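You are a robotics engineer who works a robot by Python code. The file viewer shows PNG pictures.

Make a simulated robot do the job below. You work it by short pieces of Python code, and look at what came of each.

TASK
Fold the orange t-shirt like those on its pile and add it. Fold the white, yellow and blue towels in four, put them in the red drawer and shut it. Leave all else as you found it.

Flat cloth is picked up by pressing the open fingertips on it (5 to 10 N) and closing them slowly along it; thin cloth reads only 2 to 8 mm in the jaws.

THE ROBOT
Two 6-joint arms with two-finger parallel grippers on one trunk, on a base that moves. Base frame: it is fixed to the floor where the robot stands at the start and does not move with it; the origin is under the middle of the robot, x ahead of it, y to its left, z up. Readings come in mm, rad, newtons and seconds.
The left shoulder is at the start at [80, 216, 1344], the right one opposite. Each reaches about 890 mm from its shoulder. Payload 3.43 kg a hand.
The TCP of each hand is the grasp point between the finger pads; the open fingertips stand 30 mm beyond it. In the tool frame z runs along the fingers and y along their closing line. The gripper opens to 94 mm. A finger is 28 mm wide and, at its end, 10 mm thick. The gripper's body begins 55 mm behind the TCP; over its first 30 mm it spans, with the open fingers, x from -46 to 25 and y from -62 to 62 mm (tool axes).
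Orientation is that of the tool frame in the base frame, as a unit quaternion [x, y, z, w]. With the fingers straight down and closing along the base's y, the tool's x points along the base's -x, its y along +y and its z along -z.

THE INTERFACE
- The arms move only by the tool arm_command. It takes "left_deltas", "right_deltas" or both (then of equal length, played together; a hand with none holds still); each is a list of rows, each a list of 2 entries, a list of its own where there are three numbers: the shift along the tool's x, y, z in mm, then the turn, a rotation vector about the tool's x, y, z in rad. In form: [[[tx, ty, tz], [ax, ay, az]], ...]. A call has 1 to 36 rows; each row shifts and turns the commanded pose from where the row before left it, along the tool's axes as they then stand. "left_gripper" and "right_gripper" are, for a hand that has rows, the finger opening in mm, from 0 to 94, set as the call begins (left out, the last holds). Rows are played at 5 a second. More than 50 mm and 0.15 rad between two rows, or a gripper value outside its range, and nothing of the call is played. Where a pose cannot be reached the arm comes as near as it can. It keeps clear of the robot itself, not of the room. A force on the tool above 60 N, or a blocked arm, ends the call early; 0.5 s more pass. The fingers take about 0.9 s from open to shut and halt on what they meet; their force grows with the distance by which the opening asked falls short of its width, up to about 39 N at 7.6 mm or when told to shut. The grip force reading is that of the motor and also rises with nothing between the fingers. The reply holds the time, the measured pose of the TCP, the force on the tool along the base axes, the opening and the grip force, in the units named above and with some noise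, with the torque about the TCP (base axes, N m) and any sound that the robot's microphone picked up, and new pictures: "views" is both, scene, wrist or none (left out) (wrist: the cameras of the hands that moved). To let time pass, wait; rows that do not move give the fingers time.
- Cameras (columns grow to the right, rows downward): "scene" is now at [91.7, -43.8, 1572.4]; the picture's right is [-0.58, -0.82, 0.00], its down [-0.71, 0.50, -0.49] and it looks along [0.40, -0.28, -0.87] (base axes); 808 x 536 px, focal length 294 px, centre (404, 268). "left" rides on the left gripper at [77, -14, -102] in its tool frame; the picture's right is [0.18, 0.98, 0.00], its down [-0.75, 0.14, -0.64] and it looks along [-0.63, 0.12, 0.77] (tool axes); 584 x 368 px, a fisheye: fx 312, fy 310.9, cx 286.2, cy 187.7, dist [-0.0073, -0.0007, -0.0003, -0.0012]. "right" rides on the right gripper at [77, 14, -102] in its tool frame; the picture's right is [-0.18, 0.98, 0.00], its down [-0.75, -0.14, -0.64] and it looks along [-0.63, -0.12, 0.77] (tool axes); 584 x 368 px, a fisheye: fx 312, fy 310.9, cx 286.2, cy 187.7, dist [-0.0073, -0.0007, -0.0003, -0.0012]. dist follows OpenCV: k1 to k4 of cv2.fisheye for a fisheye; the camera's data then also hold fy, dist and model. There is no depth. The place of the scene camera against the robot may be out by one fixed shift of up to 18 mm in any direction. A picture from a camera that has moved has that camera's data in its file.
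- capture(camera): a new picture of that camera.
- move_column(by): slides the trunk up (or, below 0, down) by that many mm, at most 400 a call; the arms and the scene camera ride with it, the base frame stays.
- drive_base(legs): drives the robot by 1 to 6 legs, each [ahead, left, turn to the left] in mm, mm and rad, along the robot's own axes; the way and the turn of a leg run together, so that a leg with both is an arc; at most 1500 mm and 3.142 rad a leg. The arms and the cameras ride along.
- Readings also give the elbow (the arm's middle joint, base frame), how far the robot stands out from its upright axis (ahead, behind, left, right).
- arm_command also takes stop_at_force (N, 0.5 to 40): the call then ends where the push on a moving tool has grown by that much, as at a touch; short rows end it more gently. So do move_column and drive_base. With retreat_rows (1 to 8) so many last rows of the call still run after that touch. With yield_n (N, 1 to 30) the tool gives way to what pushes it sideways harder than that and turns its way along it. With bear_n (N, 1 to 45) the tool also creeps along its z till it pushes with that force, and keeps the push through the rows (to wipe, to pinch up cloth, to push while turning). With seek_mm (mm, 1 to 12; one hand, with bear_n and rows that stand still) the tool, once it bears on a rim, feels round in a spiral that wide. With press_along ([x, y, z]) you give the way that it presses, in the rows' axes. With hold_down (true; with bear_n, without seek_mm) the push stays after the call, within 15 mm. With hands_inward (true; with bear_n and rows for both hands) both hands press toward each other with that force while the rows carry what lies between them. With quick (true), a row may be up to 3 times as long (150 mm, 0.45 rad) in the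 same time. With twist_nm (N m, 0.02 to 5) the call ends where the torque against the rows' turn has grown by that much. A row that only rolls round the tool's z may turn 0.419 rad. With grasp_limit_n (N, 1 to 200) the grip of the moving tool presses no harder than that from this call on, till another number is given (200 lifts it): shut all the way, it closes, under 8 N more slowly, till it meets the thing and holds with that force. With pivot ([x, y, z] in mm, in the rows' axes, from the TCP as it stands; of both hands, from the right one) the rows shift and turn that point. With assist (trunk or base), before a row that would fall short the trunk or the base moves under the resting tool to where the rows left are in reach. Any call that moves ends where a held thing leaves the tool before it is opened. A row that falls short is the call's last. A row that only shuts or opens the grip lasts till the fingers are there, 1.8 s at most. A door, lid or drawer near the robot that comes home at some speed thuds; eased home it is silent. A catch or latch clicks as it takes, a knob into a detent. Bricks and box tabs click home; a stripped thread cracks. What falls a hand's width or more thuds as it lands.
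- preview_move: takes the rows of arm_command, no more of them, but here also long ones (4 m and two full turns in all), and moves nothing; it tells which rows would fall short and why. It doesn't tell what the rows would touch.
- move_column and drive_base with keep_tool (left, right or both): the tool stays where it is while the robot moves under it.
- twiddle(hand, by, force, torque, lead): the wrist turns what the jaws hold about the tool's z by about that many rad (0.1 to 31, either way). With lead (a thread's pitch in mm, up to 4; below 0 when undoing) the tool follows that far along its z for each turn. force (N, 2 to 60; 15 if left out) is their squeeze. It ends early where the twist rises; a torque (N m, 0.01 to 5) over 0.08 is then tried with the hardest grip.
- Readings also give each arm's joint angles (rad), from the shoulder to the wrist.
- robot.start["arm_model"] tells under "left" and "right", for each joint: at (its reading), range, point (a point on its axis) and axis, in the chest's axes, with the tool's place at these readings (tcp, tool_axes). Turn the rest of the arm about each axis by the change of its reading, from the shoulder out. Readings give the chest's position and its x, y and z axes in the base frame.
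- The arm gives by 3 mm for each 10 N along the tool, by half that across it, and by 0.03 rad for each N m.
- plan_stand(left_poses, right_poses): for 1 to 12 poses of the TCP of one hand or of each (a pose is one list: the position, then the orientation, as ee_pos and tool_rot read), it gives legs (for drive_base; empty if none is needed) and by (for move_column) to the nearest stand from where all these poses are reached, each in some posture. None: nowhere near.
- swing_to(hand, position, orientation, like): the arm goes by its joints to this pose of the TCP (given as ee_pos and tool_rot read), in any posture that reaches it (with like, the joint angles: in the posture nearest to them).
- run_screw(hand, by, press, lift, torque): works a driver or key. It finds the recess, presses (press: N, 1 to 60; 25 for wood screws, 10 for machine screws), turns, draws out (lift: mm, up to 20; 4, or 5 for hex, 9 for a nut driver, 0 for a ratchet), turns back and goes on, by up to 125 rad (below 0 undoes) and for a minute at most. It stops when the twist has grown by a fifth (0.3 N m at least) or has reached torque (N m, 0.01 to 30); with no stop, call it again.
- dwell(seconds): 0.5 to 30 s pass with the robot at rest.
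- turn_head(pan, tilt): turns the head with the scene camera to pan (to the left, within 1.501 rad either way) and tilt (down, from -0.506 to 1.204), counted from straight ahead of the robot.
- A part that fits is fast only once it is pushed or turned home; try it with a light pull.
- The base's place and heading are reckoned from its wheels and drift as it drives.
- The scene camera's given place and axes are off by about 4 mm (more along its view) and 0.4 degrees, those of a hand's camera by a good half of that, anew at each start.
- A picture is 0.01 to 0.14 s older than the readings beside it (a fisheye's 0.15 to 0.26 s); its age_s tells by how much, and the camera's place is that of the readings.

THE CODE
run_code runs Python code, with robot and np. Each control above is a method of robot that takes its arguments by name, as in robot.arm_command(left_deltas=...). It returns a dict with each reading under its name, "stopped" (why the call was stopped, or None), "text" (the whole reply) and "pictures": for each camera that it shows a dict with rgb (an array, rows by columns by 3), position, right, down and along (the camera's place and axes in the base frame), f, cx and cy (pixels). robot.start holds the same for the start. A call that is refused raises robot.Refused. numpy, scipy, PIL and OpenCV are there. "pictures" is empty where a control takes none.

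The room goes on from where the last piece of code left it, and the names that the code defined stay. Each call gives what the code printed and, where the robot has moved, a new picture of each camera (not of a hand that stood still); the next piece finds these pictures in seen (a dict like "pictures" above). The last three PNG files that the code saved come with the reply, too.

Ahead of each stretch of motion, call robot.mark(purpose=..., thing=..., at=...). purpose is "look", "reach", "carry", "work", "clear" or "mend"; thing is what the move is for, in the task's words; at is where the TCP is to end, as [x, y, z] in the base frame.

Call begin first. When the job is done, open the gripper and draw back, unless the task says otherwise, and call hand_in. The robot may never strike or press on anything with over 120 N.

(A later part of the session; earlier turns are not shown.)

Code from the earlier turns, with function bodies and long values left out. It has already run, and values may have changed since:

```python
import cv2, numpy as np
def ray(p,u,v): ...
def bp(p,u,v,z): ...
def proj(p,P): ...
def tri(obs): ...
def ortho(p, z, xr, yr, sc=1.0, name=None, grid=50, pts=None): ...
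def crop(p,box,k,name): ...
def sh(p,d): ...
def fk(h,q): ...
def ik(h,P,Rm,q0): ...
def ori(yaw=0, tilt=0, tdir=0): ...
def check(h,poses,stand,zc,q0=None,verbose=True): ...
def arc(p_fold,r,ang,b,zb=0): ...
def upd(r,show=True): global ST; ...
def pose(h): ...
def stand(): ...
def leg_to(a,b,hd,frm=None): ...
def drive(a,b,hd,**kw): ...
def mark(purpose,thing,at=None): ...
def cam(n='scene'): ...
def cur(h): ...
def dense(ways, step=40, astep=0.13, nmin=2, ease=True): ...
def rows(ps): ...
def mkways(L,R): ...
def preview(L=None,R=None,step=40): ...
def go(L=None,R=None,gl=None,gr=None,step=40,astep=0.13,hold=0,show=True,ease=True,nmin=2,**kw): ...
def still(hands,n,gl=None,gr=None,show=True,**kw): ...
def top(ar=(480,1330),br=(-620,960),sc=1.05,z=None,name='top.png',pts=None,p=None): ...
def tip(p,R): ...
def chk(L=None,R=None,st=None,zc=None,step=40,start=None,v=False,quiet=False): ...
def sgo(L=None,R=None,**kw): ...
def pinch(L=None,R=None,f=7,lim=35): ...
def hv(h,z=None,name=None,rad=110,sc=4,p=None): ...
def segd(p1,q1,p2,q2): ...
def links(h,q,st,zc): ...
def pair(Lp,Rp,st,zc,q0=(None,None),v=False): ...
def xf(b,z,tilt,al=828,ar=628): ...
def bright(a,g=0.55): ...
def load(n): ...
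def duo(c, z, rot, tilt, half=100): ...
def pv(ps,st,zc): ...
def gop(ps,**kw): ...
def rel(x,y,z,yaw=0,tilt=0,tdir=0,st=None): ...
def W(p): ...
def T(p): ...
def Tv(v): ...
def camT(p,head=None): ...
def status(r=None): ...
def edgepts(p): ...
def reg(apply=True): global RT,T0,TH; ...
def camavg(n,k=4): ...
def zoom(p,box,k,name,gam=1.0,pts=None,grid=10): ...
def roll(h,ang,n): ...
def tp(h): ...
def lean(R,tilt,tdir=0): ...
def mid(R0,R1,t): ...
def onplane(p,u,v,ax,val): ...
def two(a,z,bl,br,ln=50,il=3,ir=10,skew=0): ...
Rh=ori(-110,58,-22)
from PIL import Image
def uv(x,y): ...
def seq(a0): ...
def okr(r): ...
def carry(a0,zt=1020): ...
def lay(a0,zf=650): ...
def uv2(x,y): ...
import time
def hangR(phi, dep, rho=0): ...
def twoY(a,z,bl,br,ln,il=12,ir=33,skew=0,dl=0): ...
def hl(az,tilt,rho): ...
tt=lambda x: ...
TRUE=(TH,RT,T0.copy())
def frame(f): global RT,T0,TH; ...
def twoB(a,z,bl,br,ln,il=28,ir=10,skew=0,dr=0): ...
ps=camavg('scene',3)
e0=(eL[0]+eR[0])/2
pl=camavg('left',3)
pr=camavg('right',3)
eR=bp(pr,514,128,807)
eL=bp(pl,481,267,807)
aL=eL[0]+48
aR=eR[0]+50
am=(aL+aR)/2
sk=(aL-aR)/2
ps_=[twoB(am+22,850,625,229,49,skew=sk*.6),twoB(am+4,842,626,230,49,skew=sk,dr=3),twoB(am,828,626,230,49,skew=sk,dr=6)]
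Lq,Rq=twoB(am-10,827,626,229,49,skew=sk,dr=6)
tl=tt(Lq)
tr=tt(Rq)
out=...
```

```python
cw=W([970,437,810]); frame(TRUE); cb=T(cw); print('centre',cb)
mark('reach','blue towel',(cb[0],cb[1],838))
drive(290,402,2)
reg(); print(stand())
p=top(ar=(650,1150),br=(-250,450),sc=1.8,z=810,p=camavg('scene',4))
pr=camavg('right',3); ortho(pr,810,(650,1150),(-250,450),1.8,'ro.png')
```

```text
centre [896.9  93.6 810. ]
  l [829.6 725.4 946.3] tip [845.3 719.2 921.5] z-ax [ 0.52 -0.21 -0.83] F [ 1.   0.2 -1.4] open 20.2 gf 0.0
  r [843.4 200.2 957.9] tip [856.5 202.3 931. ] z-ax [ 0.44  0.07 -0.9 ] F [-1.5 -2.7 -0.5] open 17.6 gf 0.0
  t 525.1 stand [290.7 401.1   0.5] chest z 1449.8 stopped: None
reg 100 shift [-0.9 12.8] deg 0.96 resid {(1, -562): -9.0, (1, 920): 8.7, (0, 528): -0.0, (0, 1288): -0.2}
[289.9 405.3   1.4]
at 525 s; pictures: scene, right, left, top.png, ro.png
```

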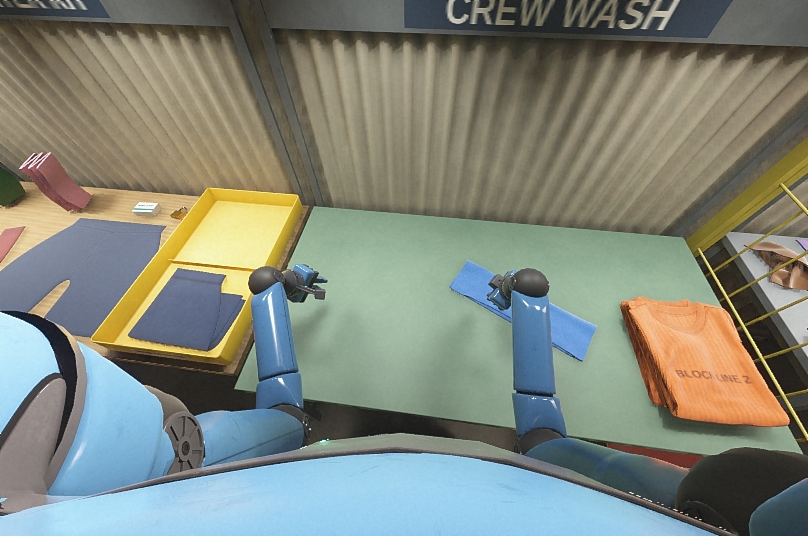

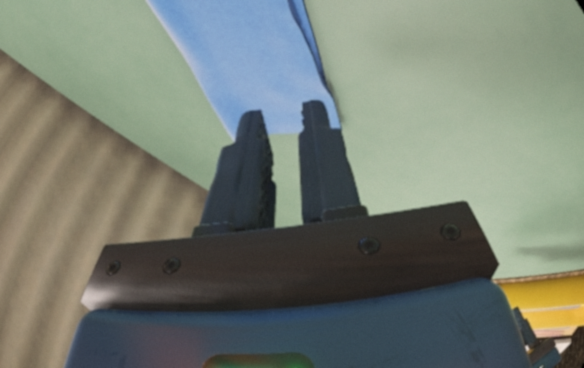

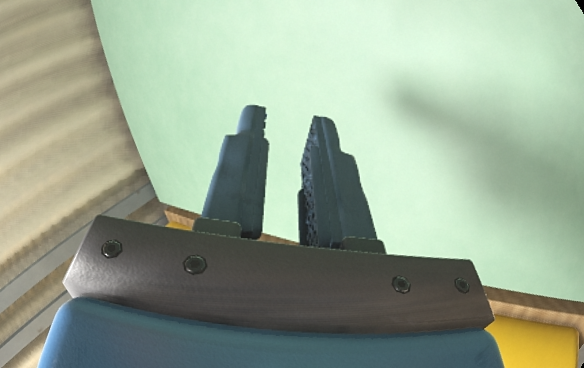

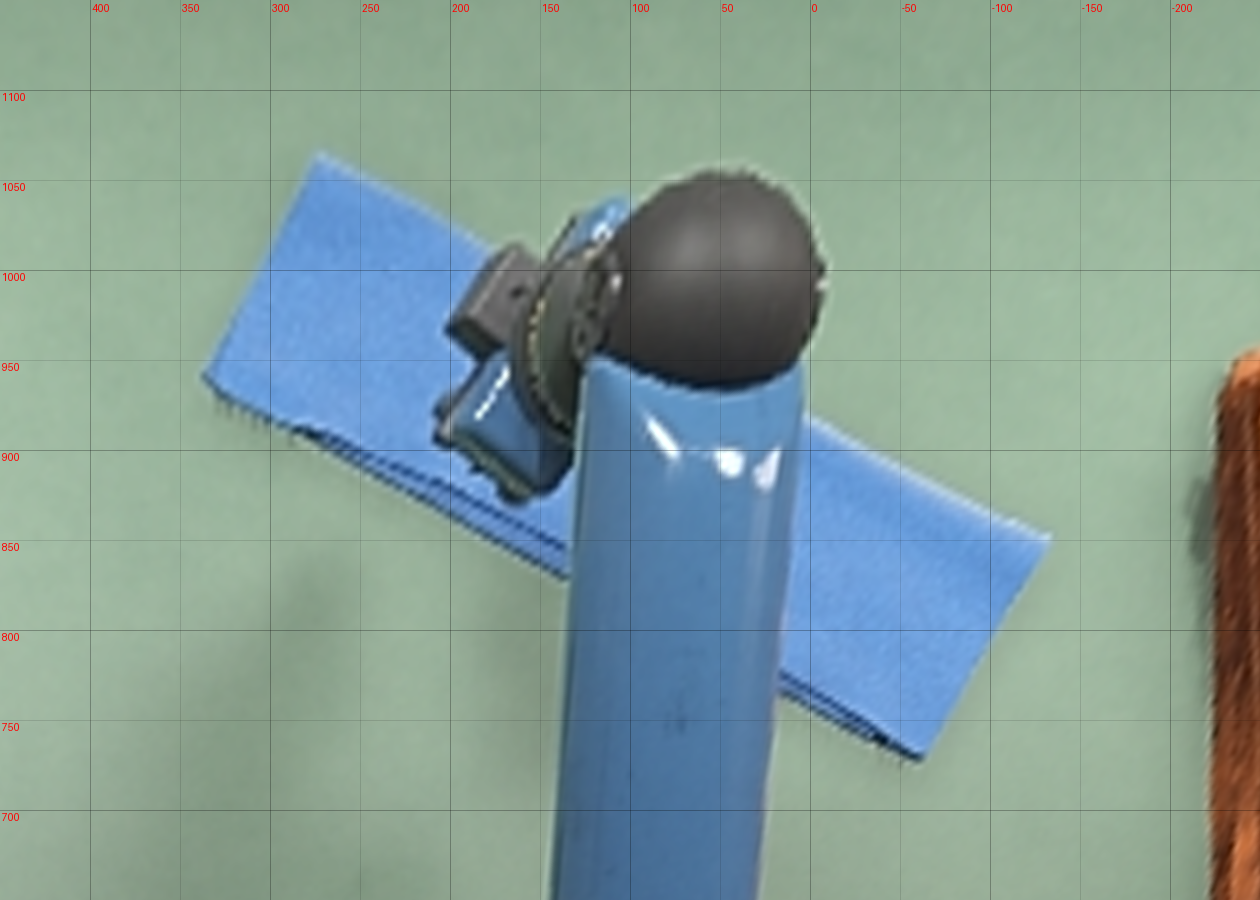

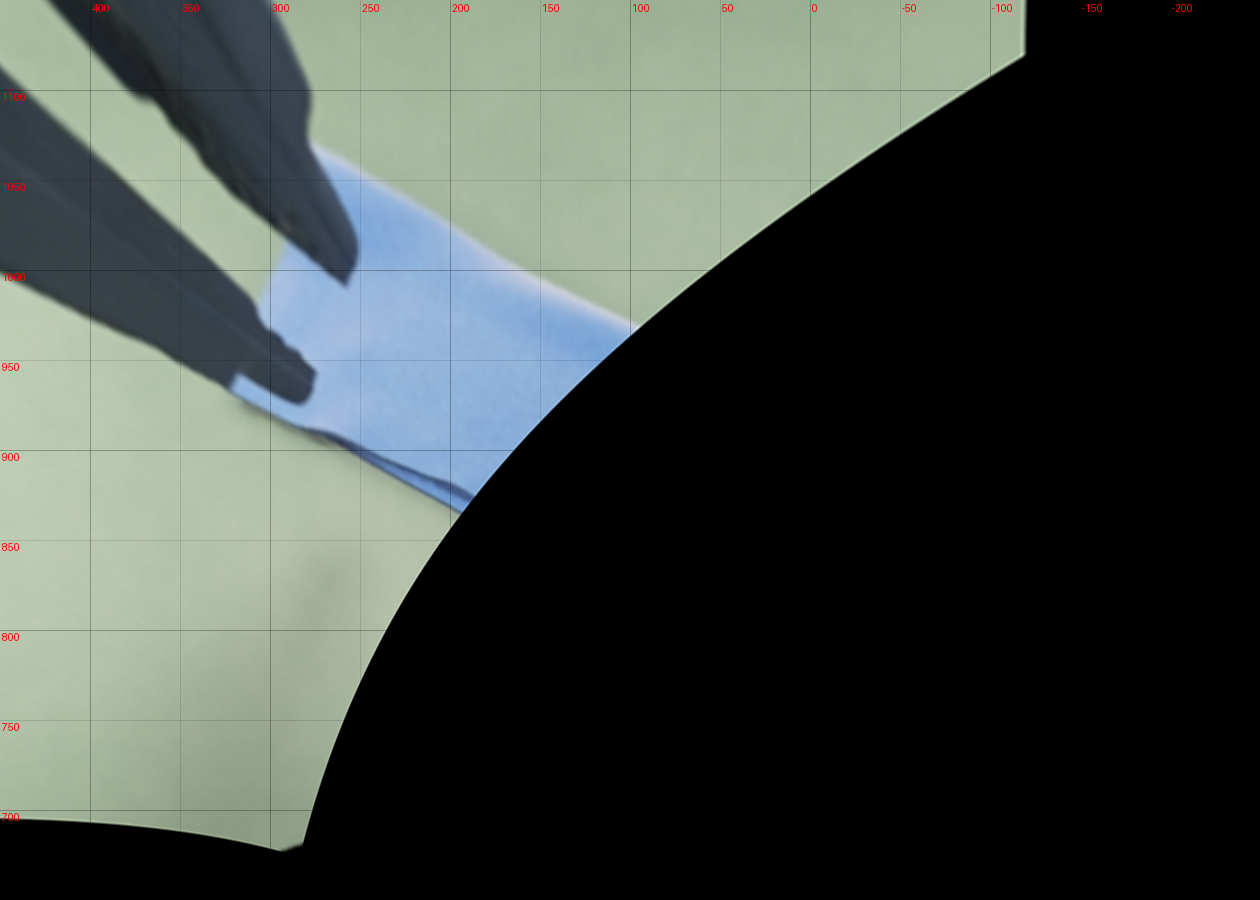

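```python
Rp=ori(-27.9,0,0)
way=[tip((880,150,900),lean(ori(15,0,0),13,0)),tip((897,100,862),ori(-22,2,0)),tip((899,94,838),Rp),tip((899,94,814),Rp)]
chk(R=way)
okr(sgo(R=way,gr=88,step=42))
still(['right'],3,bear_n=9,show=False)
mark('work','blue towel',(899,94,837))
still(['right'],7,gr=0,bear_n=9,grasp_limit_n=30)
p=top(ar=(650,1150),br=(-250,450),sc=1.8,z=810)
```

```text
r maxerr 0 bad [] / 13 qmin [ 0.01  0.08  0.66  0.   -1.53 -0.98] qmax [ 0.21  0.62  1.76  0.07 -1.28  0.3 ] elbow zmin 1092
14 rows: every row is in reach
  l [823.3 738.7 946.3] tip [839.1 732.8 921.5] z-ax [ 0.53 -0.2  -0.83] F [ 2.3  0.5 -2. ] open 20.2 gf 0.1
  r [898.7  93.9 844.1] tip [898.7  93.8 814.1] z-ax [ 0. -0. -1.] F [-1.  -1.5 -1.1] open 87.6 gf 0.0
  t 528.3 stand [289.9 405.4   1.4] chest z 1449.8 stopped: None
  rows 14 err {'r': array([-0.3, -0.1,  0.1])}
   ["right joints allow a turn about the tool's z of: [2.618, -3.316]"]
  l [822.3 739.3 946.6] tip [838.1 733.3 921.8] z-ax [ 0.53 -0.2  -0.83] F [ 1.3 -1.7 -1.2] open 20.2 gf 0.0
  r [900.8  94.4 836.3] tip [901.1  94.5 806.3] z-ax [ 0.01  0.   -1.  ] F [-0.1 -0.9  8.5] open 14.8 gf 27.0
  t 533.4 stand [289.9 405.4   1.4] chest z 1449.8 stopped: None
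   ["right joints allow a turn about the tool's z of: [2.618, -3.316]"]
at 533 s; pictures: scene, right, top.png
```

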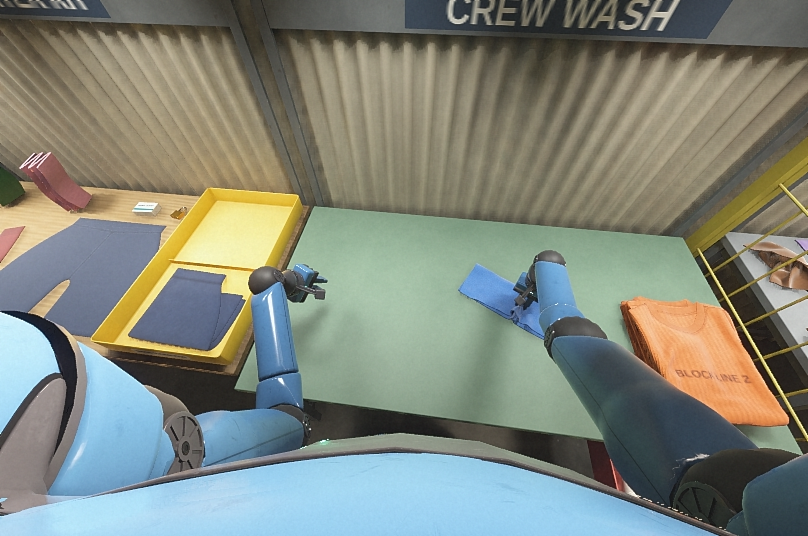

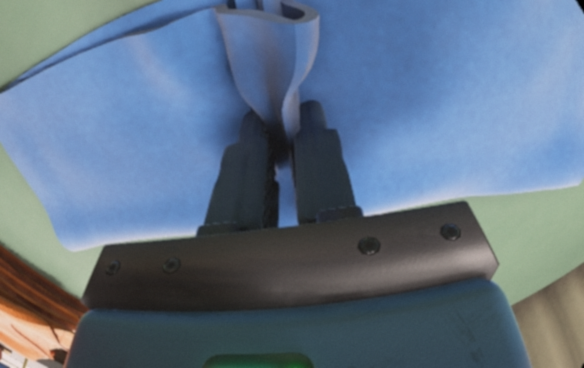

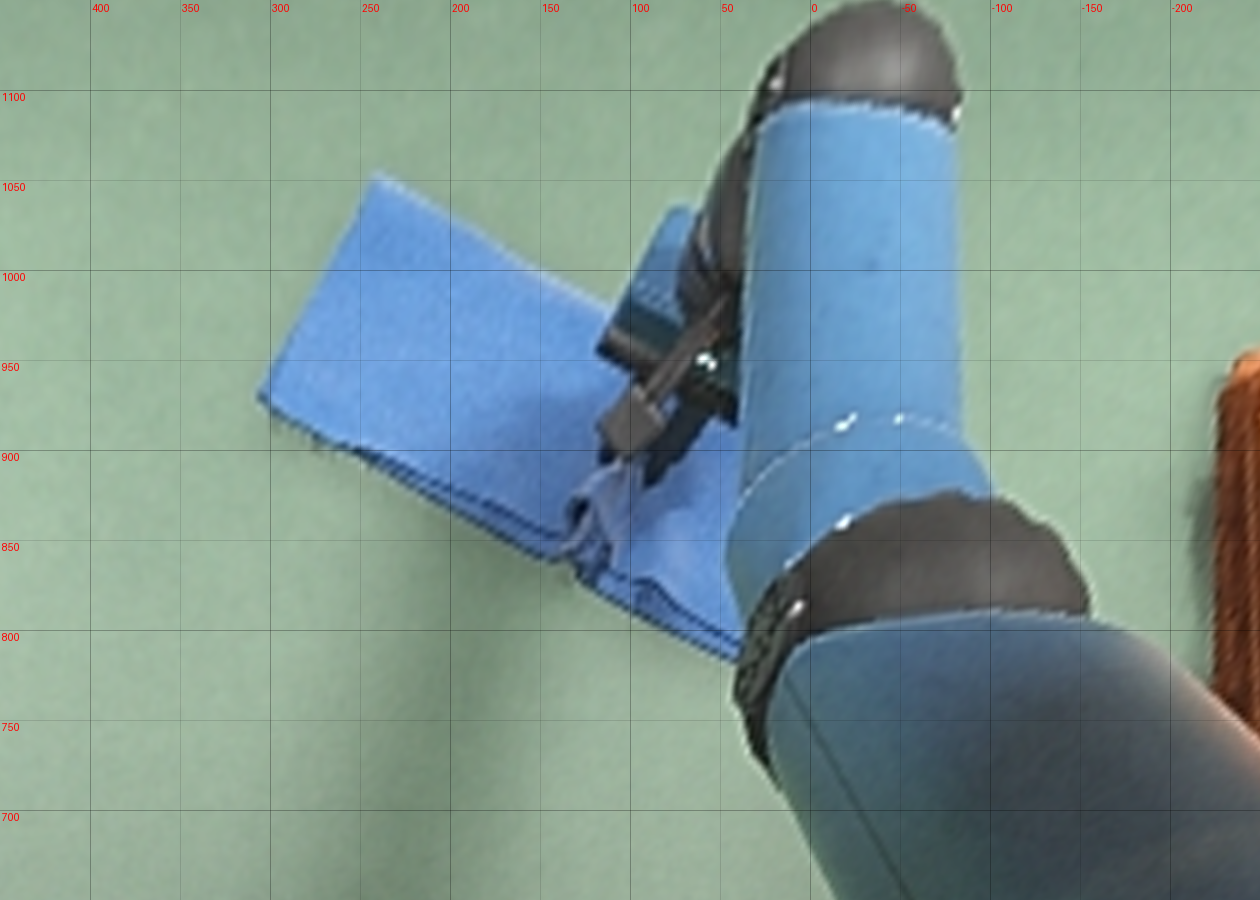

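```python
way=[tip((901,94,900),Rp),tip((901,93,965),ori(-27.9,4,-20)),tip((897,88,1014),ori(-26,12,-30))]
way2=[tip((830,20,1024),ori(-18,20,-45)),tip((700,-70,1024),ori(-10,26,-55)),tip((560,-175,1022),ori(-4,29,-72)),tip((465,-300,1008),ori(0,29,-86)),tip((434,-420,945),ori(0,29,-90))]
chk(R=way+way2,step=32)
mark('carry','blue towel',(446,-222,722))
okr(sgo(R=way+way2,step=32))
time.sleep(1.5)
pr=camavg('right'); Image.fromarray(pr['rgb']).resize((1168,736),Image.LANCZOS).save('r.png')
ortho(pr,664,(330,680),(-560,-80),2,'o.png')
```

```text
r maxerr 0 bad [] / 30 qmin [ 0.19 -0.08  0.6  -0.18 -1.84 -1.45] qmax [ 1.48  0.64  2.23  0.   -1.23  0.31] elbow zmin 1086
30 rows: every row is in reach
  l [823.1 739.  946.3] tip [838.9 733.  921.5] z-ax [ 0.53 -0.2  -0.83] F [ 1.4 -0.1  0.7] open 20.2 gf 0.0
  r [ 435.5 -407.8  970.3] tip [ 435.4 -422.4  944.1] z-ax [-0.   -0.49 -0.87] F [-0.5 -0.1 -1.3] open 14.4 gf 25.7
  t 540.0 stand [289.9 405.4   1.4] chest z 1449.8 stopped: None
  rows 30 err {'r': array([ 1.5, -2.3, -0.9])}
   ["right joints allow a turn about the tool's z of: [4.363, -1.571]"]
at 542 s; pictures: scene, right, r.png, o.png
```

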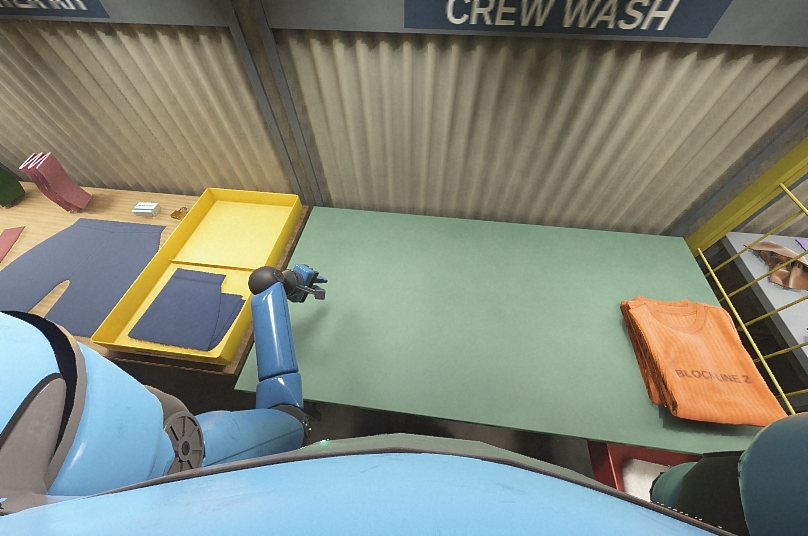

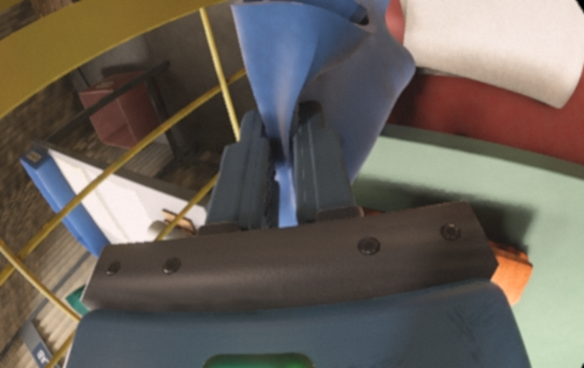

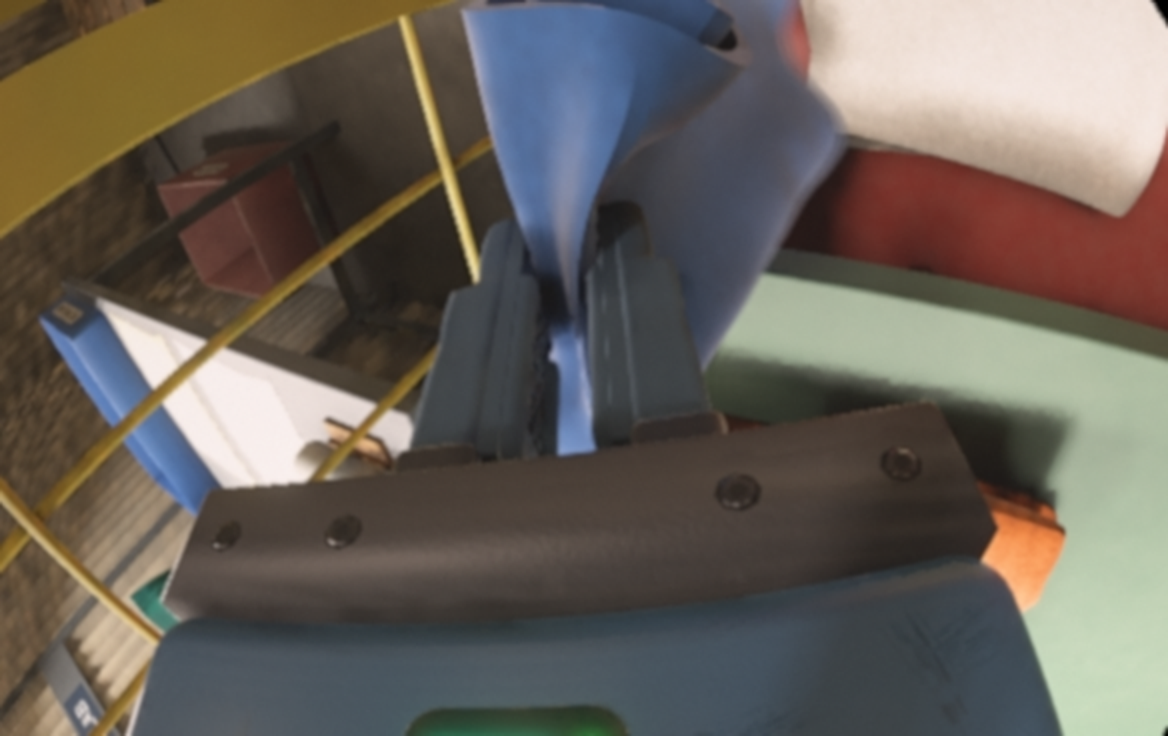

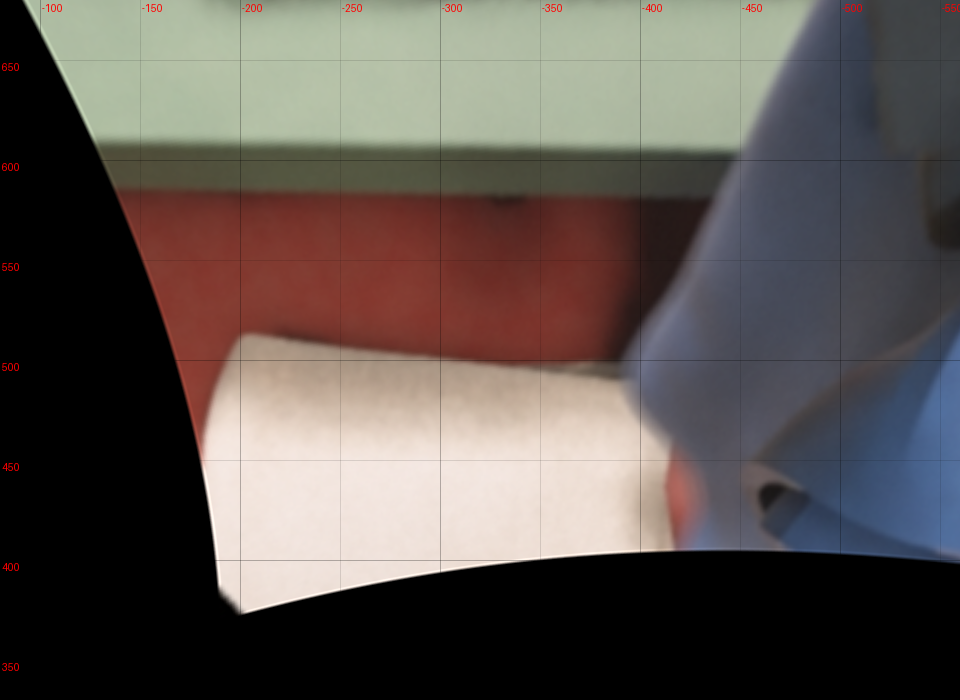

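```python
upd(robot.move_column(by=-55),False)
way=[tip((436,-452,880),ori(0,35,-89)),tip((437,-442,852),ori(0,36,-89)),tip((439,-382,830),ori(0,34,-89)),tip((442,-315,786),ori(0,30,-88)),tip((445,-262,738),ori(0,26,-88))]
chk(R=way,step=22)
okr(sgo(R=way,step=22))
pr=camavg('right'); Image.fromarray(pr['rgb']).resize((1168,736),Image.LANCZOS).save('r.png')
ortho(pr,676,(330,680),(-540,-80),2.2,'o.png')
```

```text
r maxerr 0 bad [] / 14 qmin [ 1.41  0.03  1.15 -0.08 -1.22 -1.45] qmax [ 1.48  0.46  1.41 -0.06 -0.94 -1.35] elbow zmin 1034
14 rows: every row is in reach
  l [823.4 738.7 891.1] tip [839.2 732.7 866.3] z-ax [ 0.53 -0.2  -0.83] F [ 1.9  0.2 -2.1] open 20.2 gf 0.1
  r [ 444.4 -248.7  765. ] tip [ 444.8 -261.7  738. ] z-ax [ 0.01 -0.43 -0.9 ] F [-2.1  1.3 -1.1] open 14.4 gf 25.1
  t 546.9 stand [289.9 405.4   1.4] chest z 1395.2 stopped: None
  rows 14 err {'r': array([-0.1,  0.1,  0. ])}
   ["right joints allow a turn about the tool's z of: [4.363, -1.571]"]
at 547 s; pictures: scene, right, left, r.png, o.png
```

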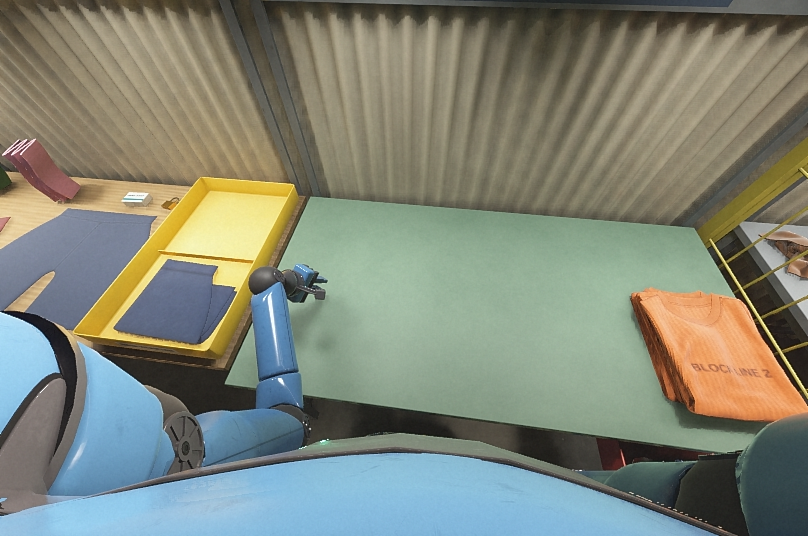

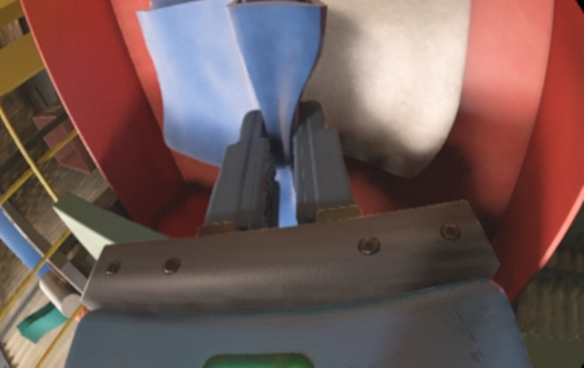

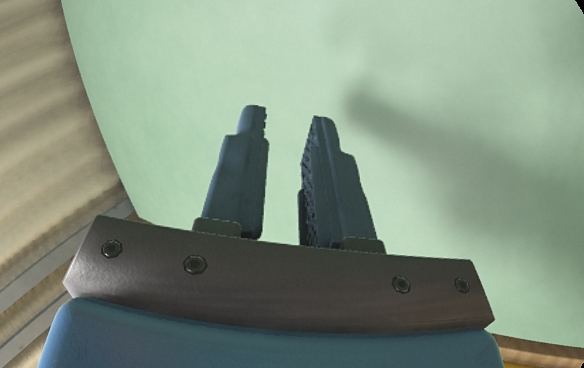

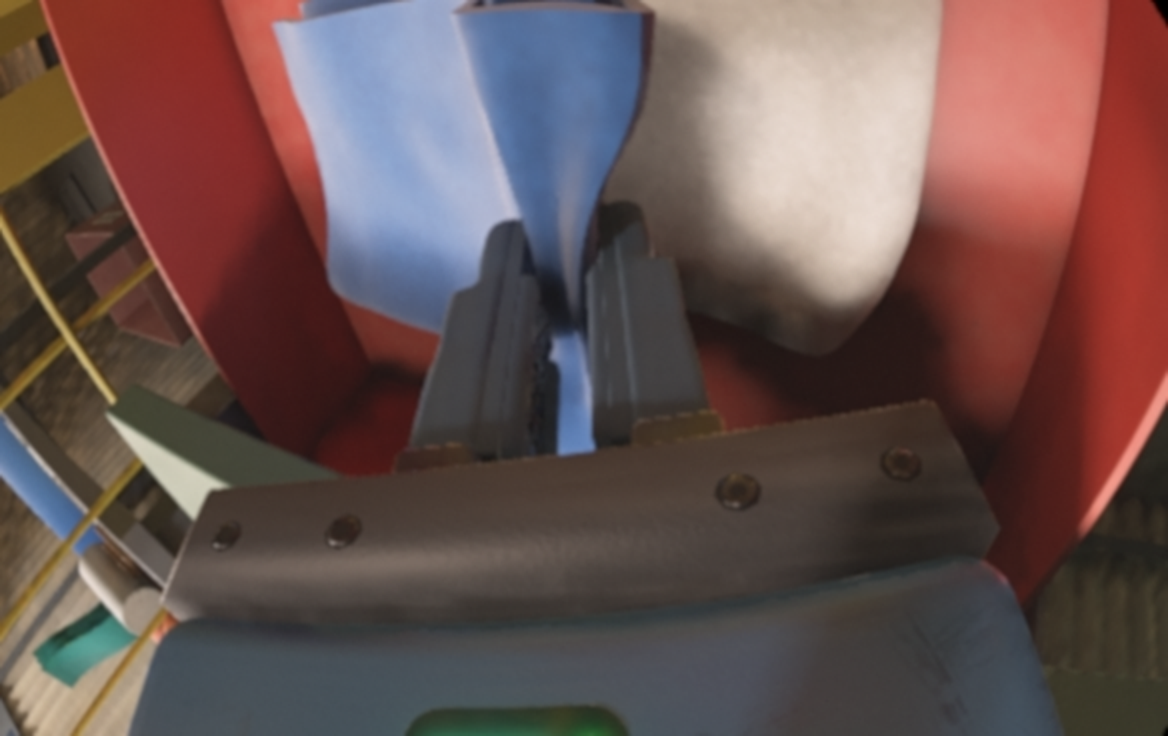

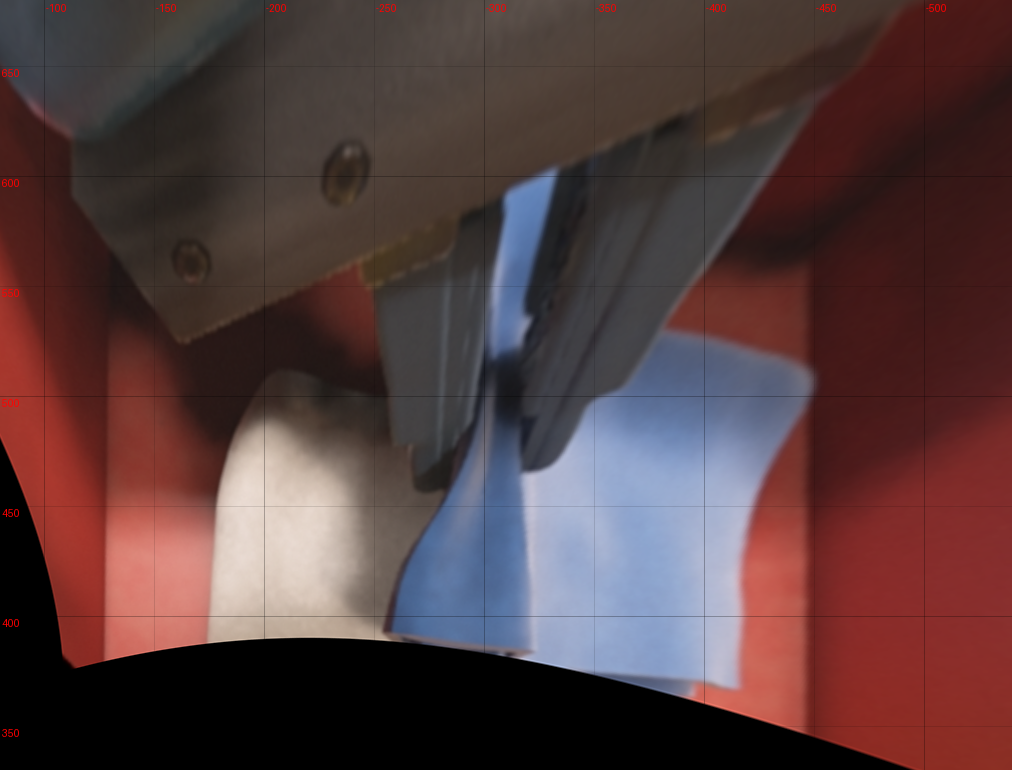

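```python
Rl=ori(0,20,-88)
okr(sgo(R=[tip((446,-238,714),ori(0,23,-88)),tip((447,-223,692),Rl)],step=18))
mark('clear','blue towel',(380,-250,900))
still(['right'],1,gr=42,show=False)
okr(sgo(R=[tip((447,-210,724),Rl),tip((440,-218,785),ori(0,17,-88)),tip((400,-262,875),ori(0,14,-85))],step=30))
pr=camavg('right'); Image.fromarray(pr['rgb']).resize((1168,736),Image.LANCZOS).save('r.png')
ortho(pr,680,(280,650),(-540,-80),2.2,'o.png')
```

```text
5 rows: every row is in reach
  l [823.4 738.7 891.1] tip [839.2 732.7 866.3] z-ax [ 0.53 -0.2  -0.83] F [ 1.8  0.2 -2.1] open 20.2 gf 0.0
  r [ 447.  -212.9  720. ] tip [ 447.4 -223.3  691.9] z-ax [ 0.01 -0.35 -0.94] F [-1.8  1.2 -1. ] open 14.4 gf 24.9
  t 548.3 stand [289.9 405.4   1.4] chest z 1395.2 stopped: None
  rows 5 err {'r': array([ 0.3, -0.1, -0.2])}
   ["right joints allow a turn about the tool's z of: [4.363, -1.571]"]
8 rows: every row is in reach
  l [823.3 738.6 891.1] tip [839.1 732.6 866.3] z-ax [ 0.53 -0.2  -0.83] F [ 1.8 -1.4 -2.4] open 20.2 gf 0.0
  r [ 398.9 -255.1  904.9] tip [ 399.4 -262.3  875.8] z-ax [ 0.02 -0.24 -0.97] F [ 0.5  0.  -1.3] open 42.2 gf 0.0
  t 551.1 stand [289.9 405.4   1.4] chest z 1395.1 stopped: None
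  rows 8 err {'r': array([-0.5, -0.3,  0.8])}
   ["right joints allow a turn about the tool's z of: [4.538, -1.396]"]
at 551 s; pictures: scene, right, r.png, o.png
```

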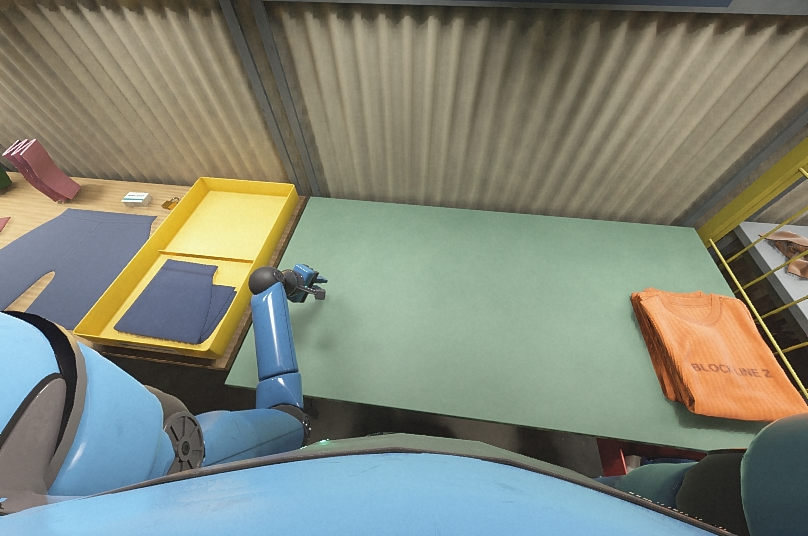

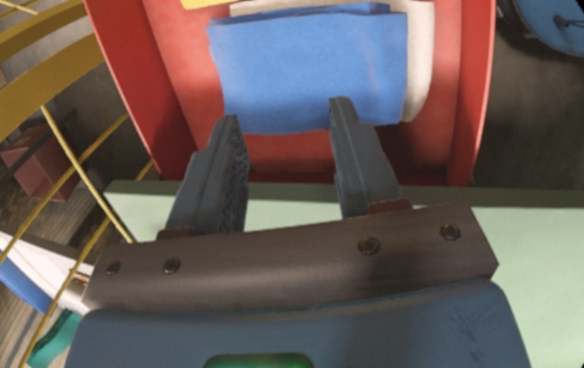

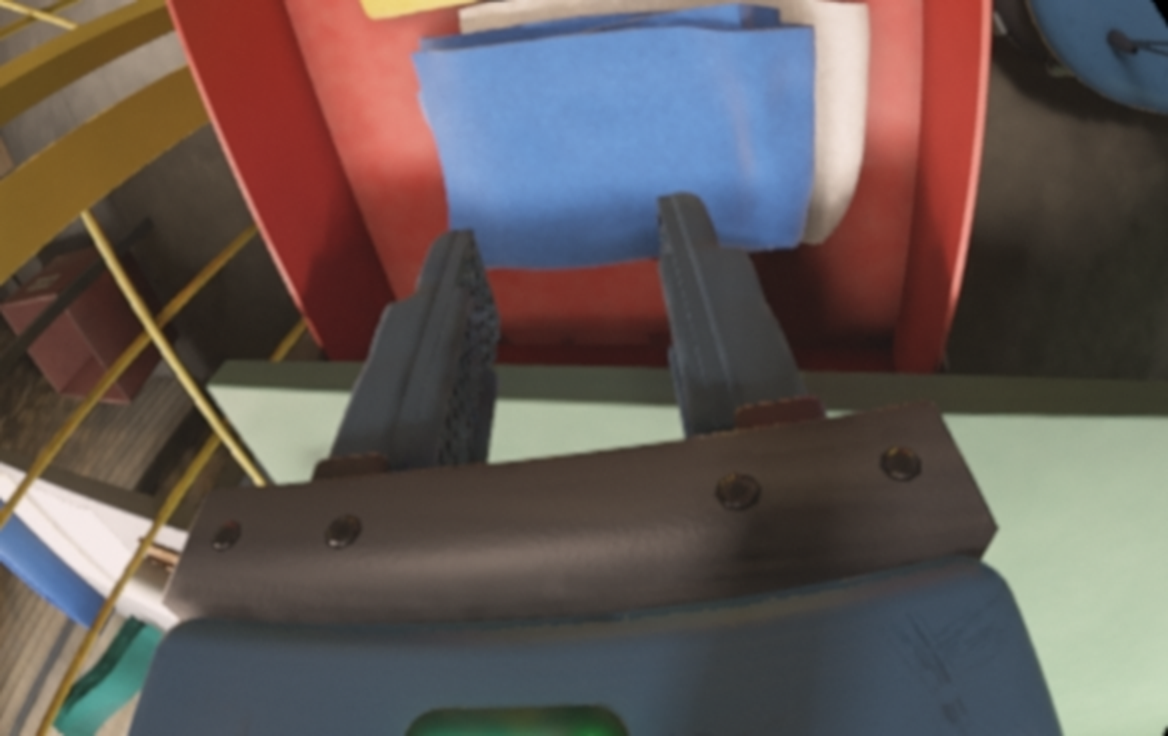

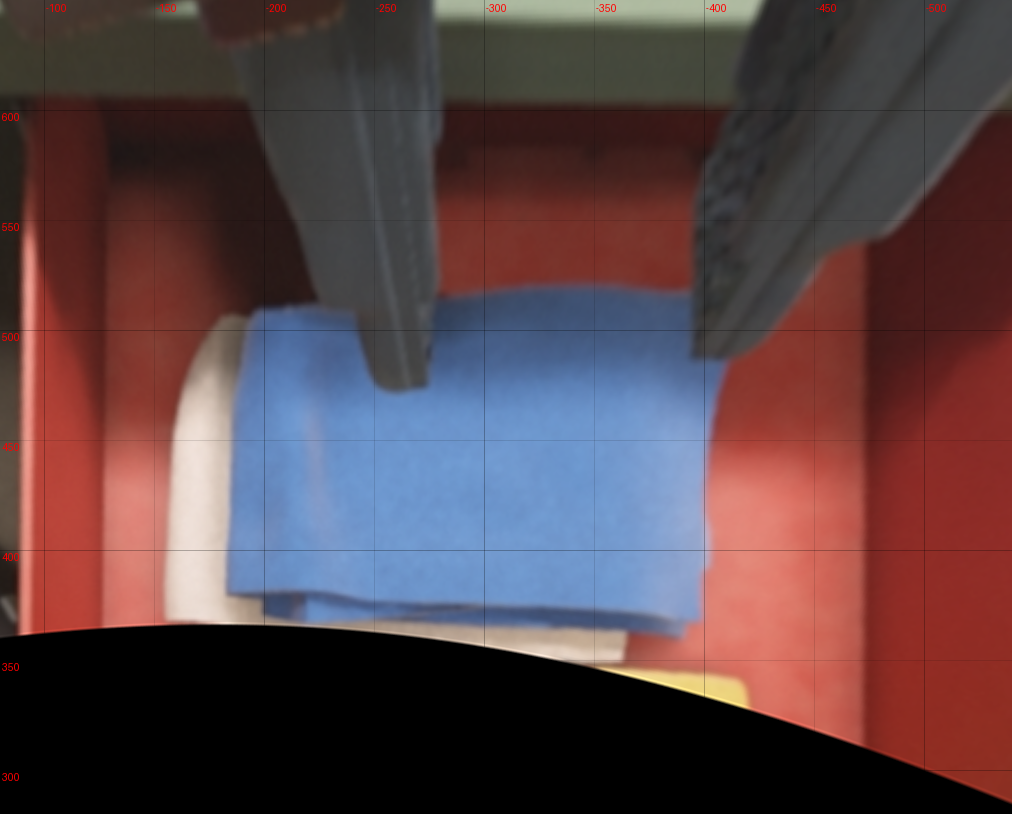

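```python
mark('reach','red drawer',(142,-310,706))
drive(238,255,-30)
reg(); print(stand())
ps=camavg('scene',8); zoom(ps,(465,295,690,485),5.5,'z.png',gam=1.2)
```

```text
l [867.9 276.3 891.2] tip [878.5 263.1 866.4] z-ax [ 0.35 -0.44 -0.83] F [ 0.8 -1.1 -2. ] open 20.2 gf 0.1
  r [   1.3 -368.8  904.3] tip [  -1.9 -375.3  875.2] z-ax [-0.11 -0.22 -0.97] F [ 0.3  0.2 -1.7] open 42.2 gf 0.0
  t 553.6 stand [240.9 252.6 -29. ] chest z 1395.2 stopped: None
reg 108 shift [  1.9 -13.9] deg -1.17 resid {(1, -562): -2.5, (1, 920): 2.1, (0, 528): 1.2, (0, 1288): -1.1}
[242.8 250.1 -30.2]
at 554 s; pictures: scene, right, left, z.png
```

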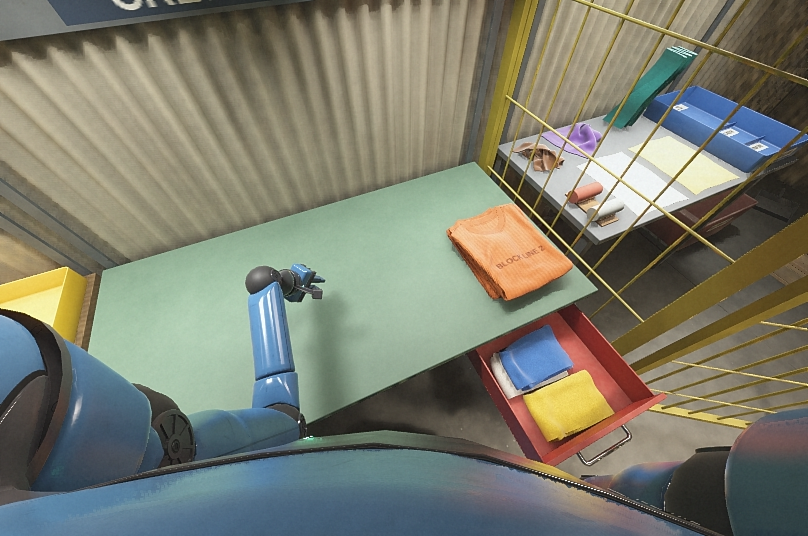

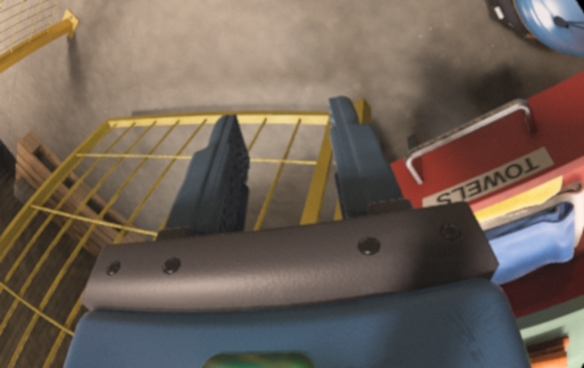

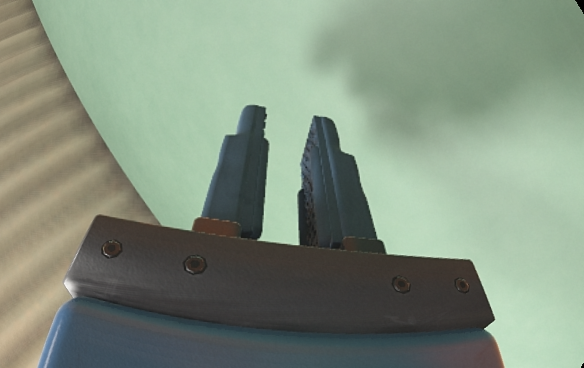

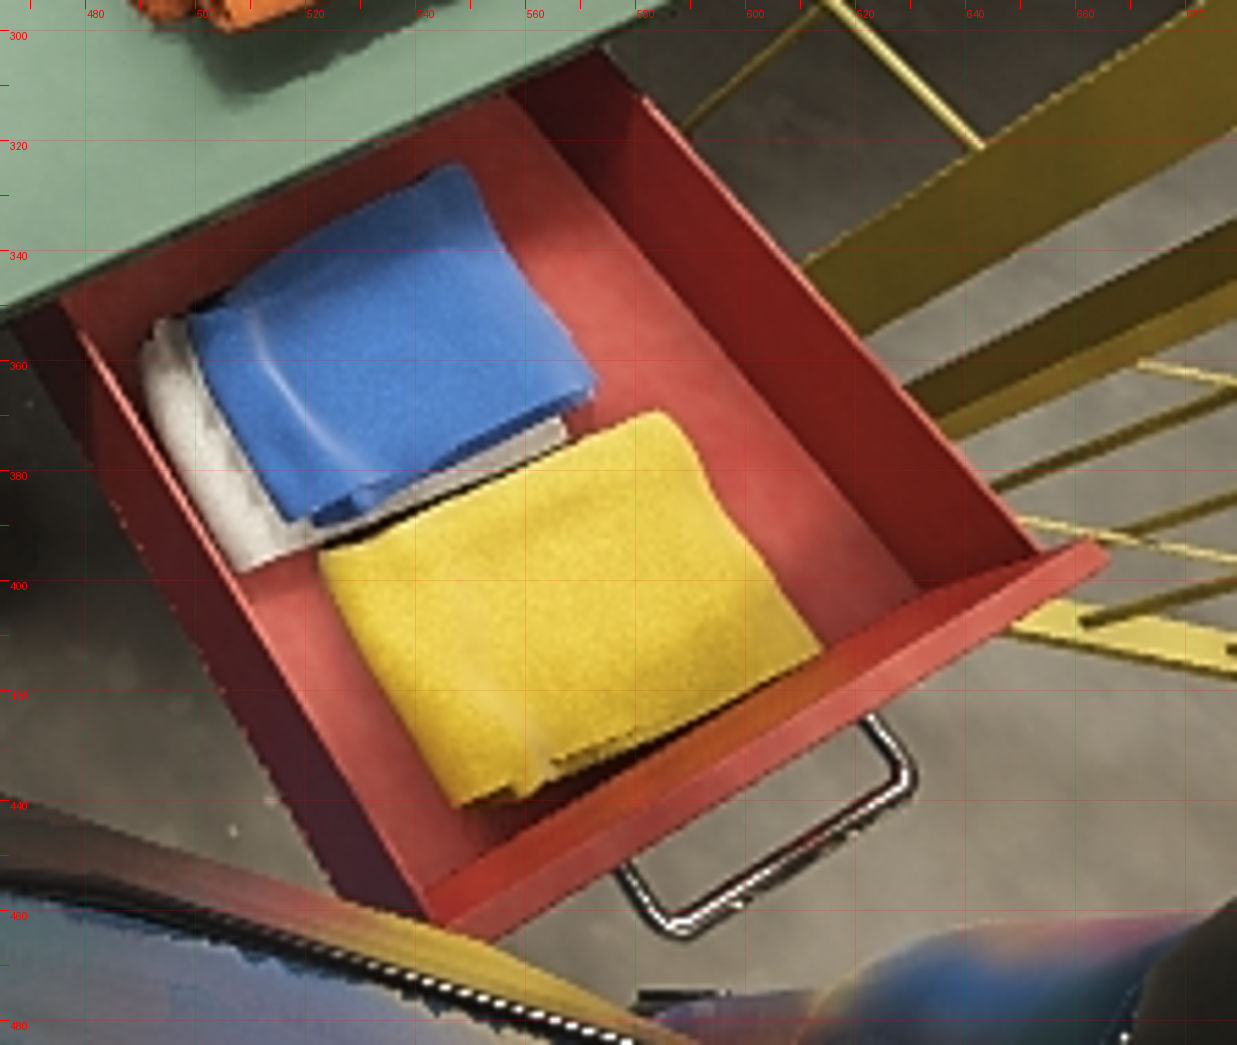

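```python
pr=camavg('right',4); zoom(pr,(380,70,584,290),5,'rz.png',gam=0.8)
print(bp(ps,588,463.3,703),bp(ps,629.3,436.5,703))
print(tri([(ps,588,463.3),(pr,524,103)]),tri([(ps,629.3,436.5),(pr,409,153)]))
print(bp(pr,524,103,703),bp(pr,409,153,703))
status()
```

```text
[ 162.7 -227.3  703. ] [ 162.6 -375.1  703. ]
(array([ 159.6, -228.5,  695.3]), [2.938934073374306, 2.938934073374202]) (array([ 158.3, -384. ,  684. ]), [3.1018824972374506, 3.1018824972374146])
[ 151.9 -228.1  703. ] [ 143.4 -375.6  703. ]
  l [870.2 261.  891.2] tip [880.5 247.6 866.4] z-ax [ 0.34 -0.44 -0.83] F [ 0.8 -1.1 -2. ] open 20.2 gf 0.1
  r [  -9.4 -366.3  904.3] tip [ -12.7 -372.7  875.2] z-ax [-0.11 -0.21 -0.97] F [ 0.3  0.2 -1.7] open 42.2 gf 0.0
  t 553.6 stand [242.8 250.1 -30.2] chest z 1395.2 stopped: None
at 554 s; pictures: rz.png
```

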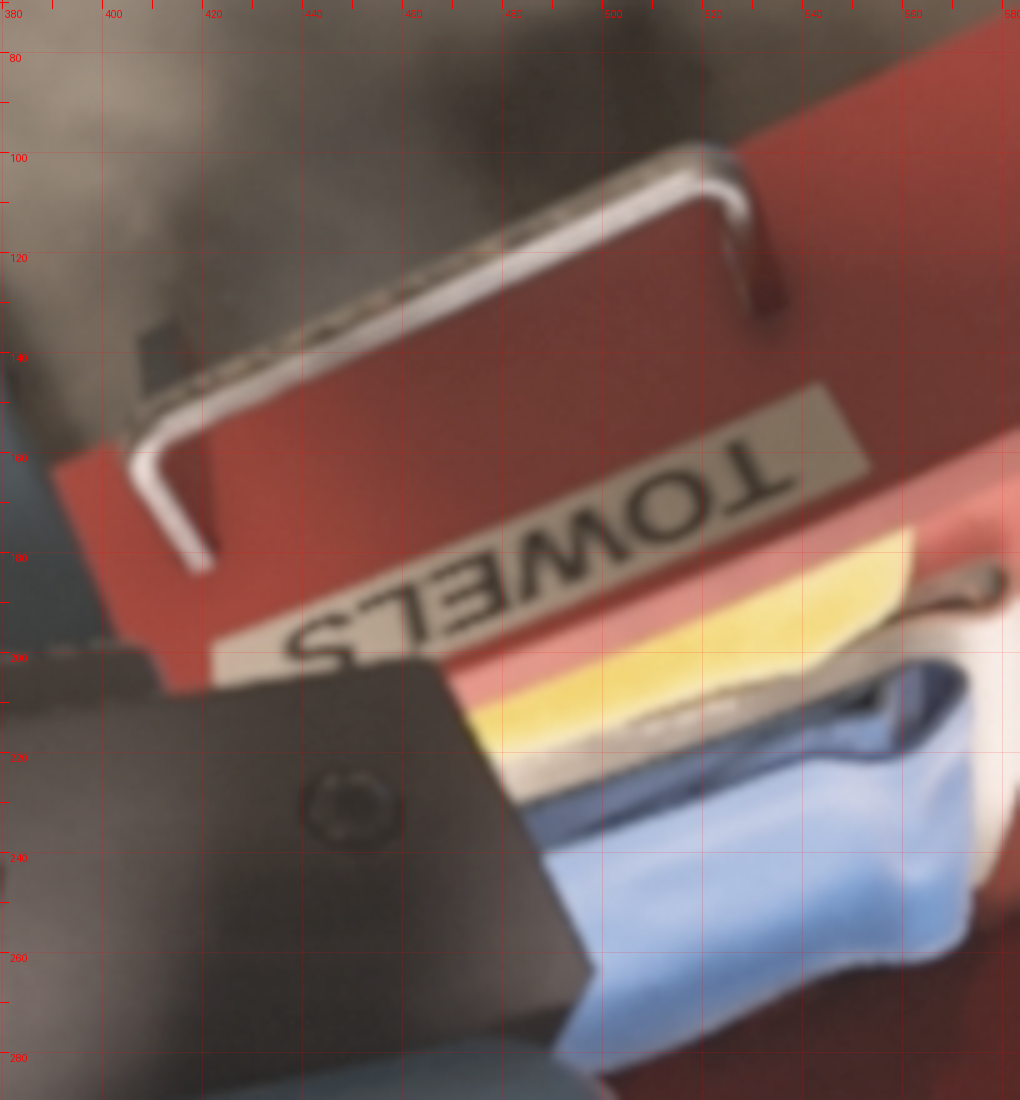

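```python
zax=Rh.as_matrix()[:,2]; G=np.array([145,-306,705.])
P0,R0=pose('right'); pre=G-58*zax+[0,0,55]
Rw_=[(P0+(pre-P0)*.5+[-10,-10,15],mid(R0,Rh,.55)),(pre,Rh)]
Pl,Rl0=pose('left'); Lend=rel(470,270,975,20,32,0)
Lw=[(Pl+(Lend[0]-Pl)*.5+[0,0,10],mid(Rl0,Lend[1],.5)),Lend]
chk(Lw,Rw_)
okr(sgo(Lw,Rw_,gl=50,gr=44))
upd(robot.move_column(by=-55))
pr=camavg('right',4); zoom(pr,(130,0,450,240),3.5,'rz.png',gam=0.9,pts=[(152,b_,701) for b_ in (-250,-270,-290,-310,-330,-350,-370)])
```

```text
l maxerr 0 bad [] / 14 qmin [ 0.2  -0.14  1.69  0.11 -1.6   0.18] qmax [ 0.41  0.07  2.29  0.43 -1.34  0.66] elbow zmin 1031
r maxerr 0 bad [] / 14 qmin [ 1.55  0.1   1.13  0.01 -1.87 -1.52] qmax [ 1.87  0.21  1.76  0.89 -1.64 -0.56] elbow zmin 1039
15 rows: every row is in reach
  l [771.3 255.2 999.7] tip [785.2 247.3 974.3] z-ax [ 0.46 -0.26 -0.85] F [ 2.5 -1.  -2.8] open 50.2 gf 0.0
  r [ 101.9 -289.5  790.6] tip [ 125.4 -299.   774.6] z-ax [ 0.78 -0.32 -0.53] F [-1.8 -0.2  1. ] open 42.2 gf 0.1
  t 557.3 stand [242.9 250.2 -30.2] chest z 1395.1 stopped: None
  rows 15 err {'l': array([ 0.2, -0.1, -0.7]), 'r': array([ 2.5, -1.9, -0.1])}
   ["left joints allow a turn about the tool's z of: [3.142, -2.793]", "right joints allow a turn about the tool's z of: [0.0, 0.0]"]
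  l [770.9 255.6 945.5] tip [784.7 247.7 920.1] z-ax [ 0.46 -0.26 -0.85] F [ 2.  -1.9 -2.2] open 50.2 gf 0.0
  r [ 101.4 -288.9  735.9] tip [ 125.  -298.4  719.9] z-ax [ 0.78 -0.32 -0.53] F [ 0.9 -1.7  2.4] open 42.2 gf 0.0
  t 558.5 stand [242.9 250.2 -30.2] chest z 1340.0 stopped: None
at 559 s; pictures: scene, right, left, rz.png
```

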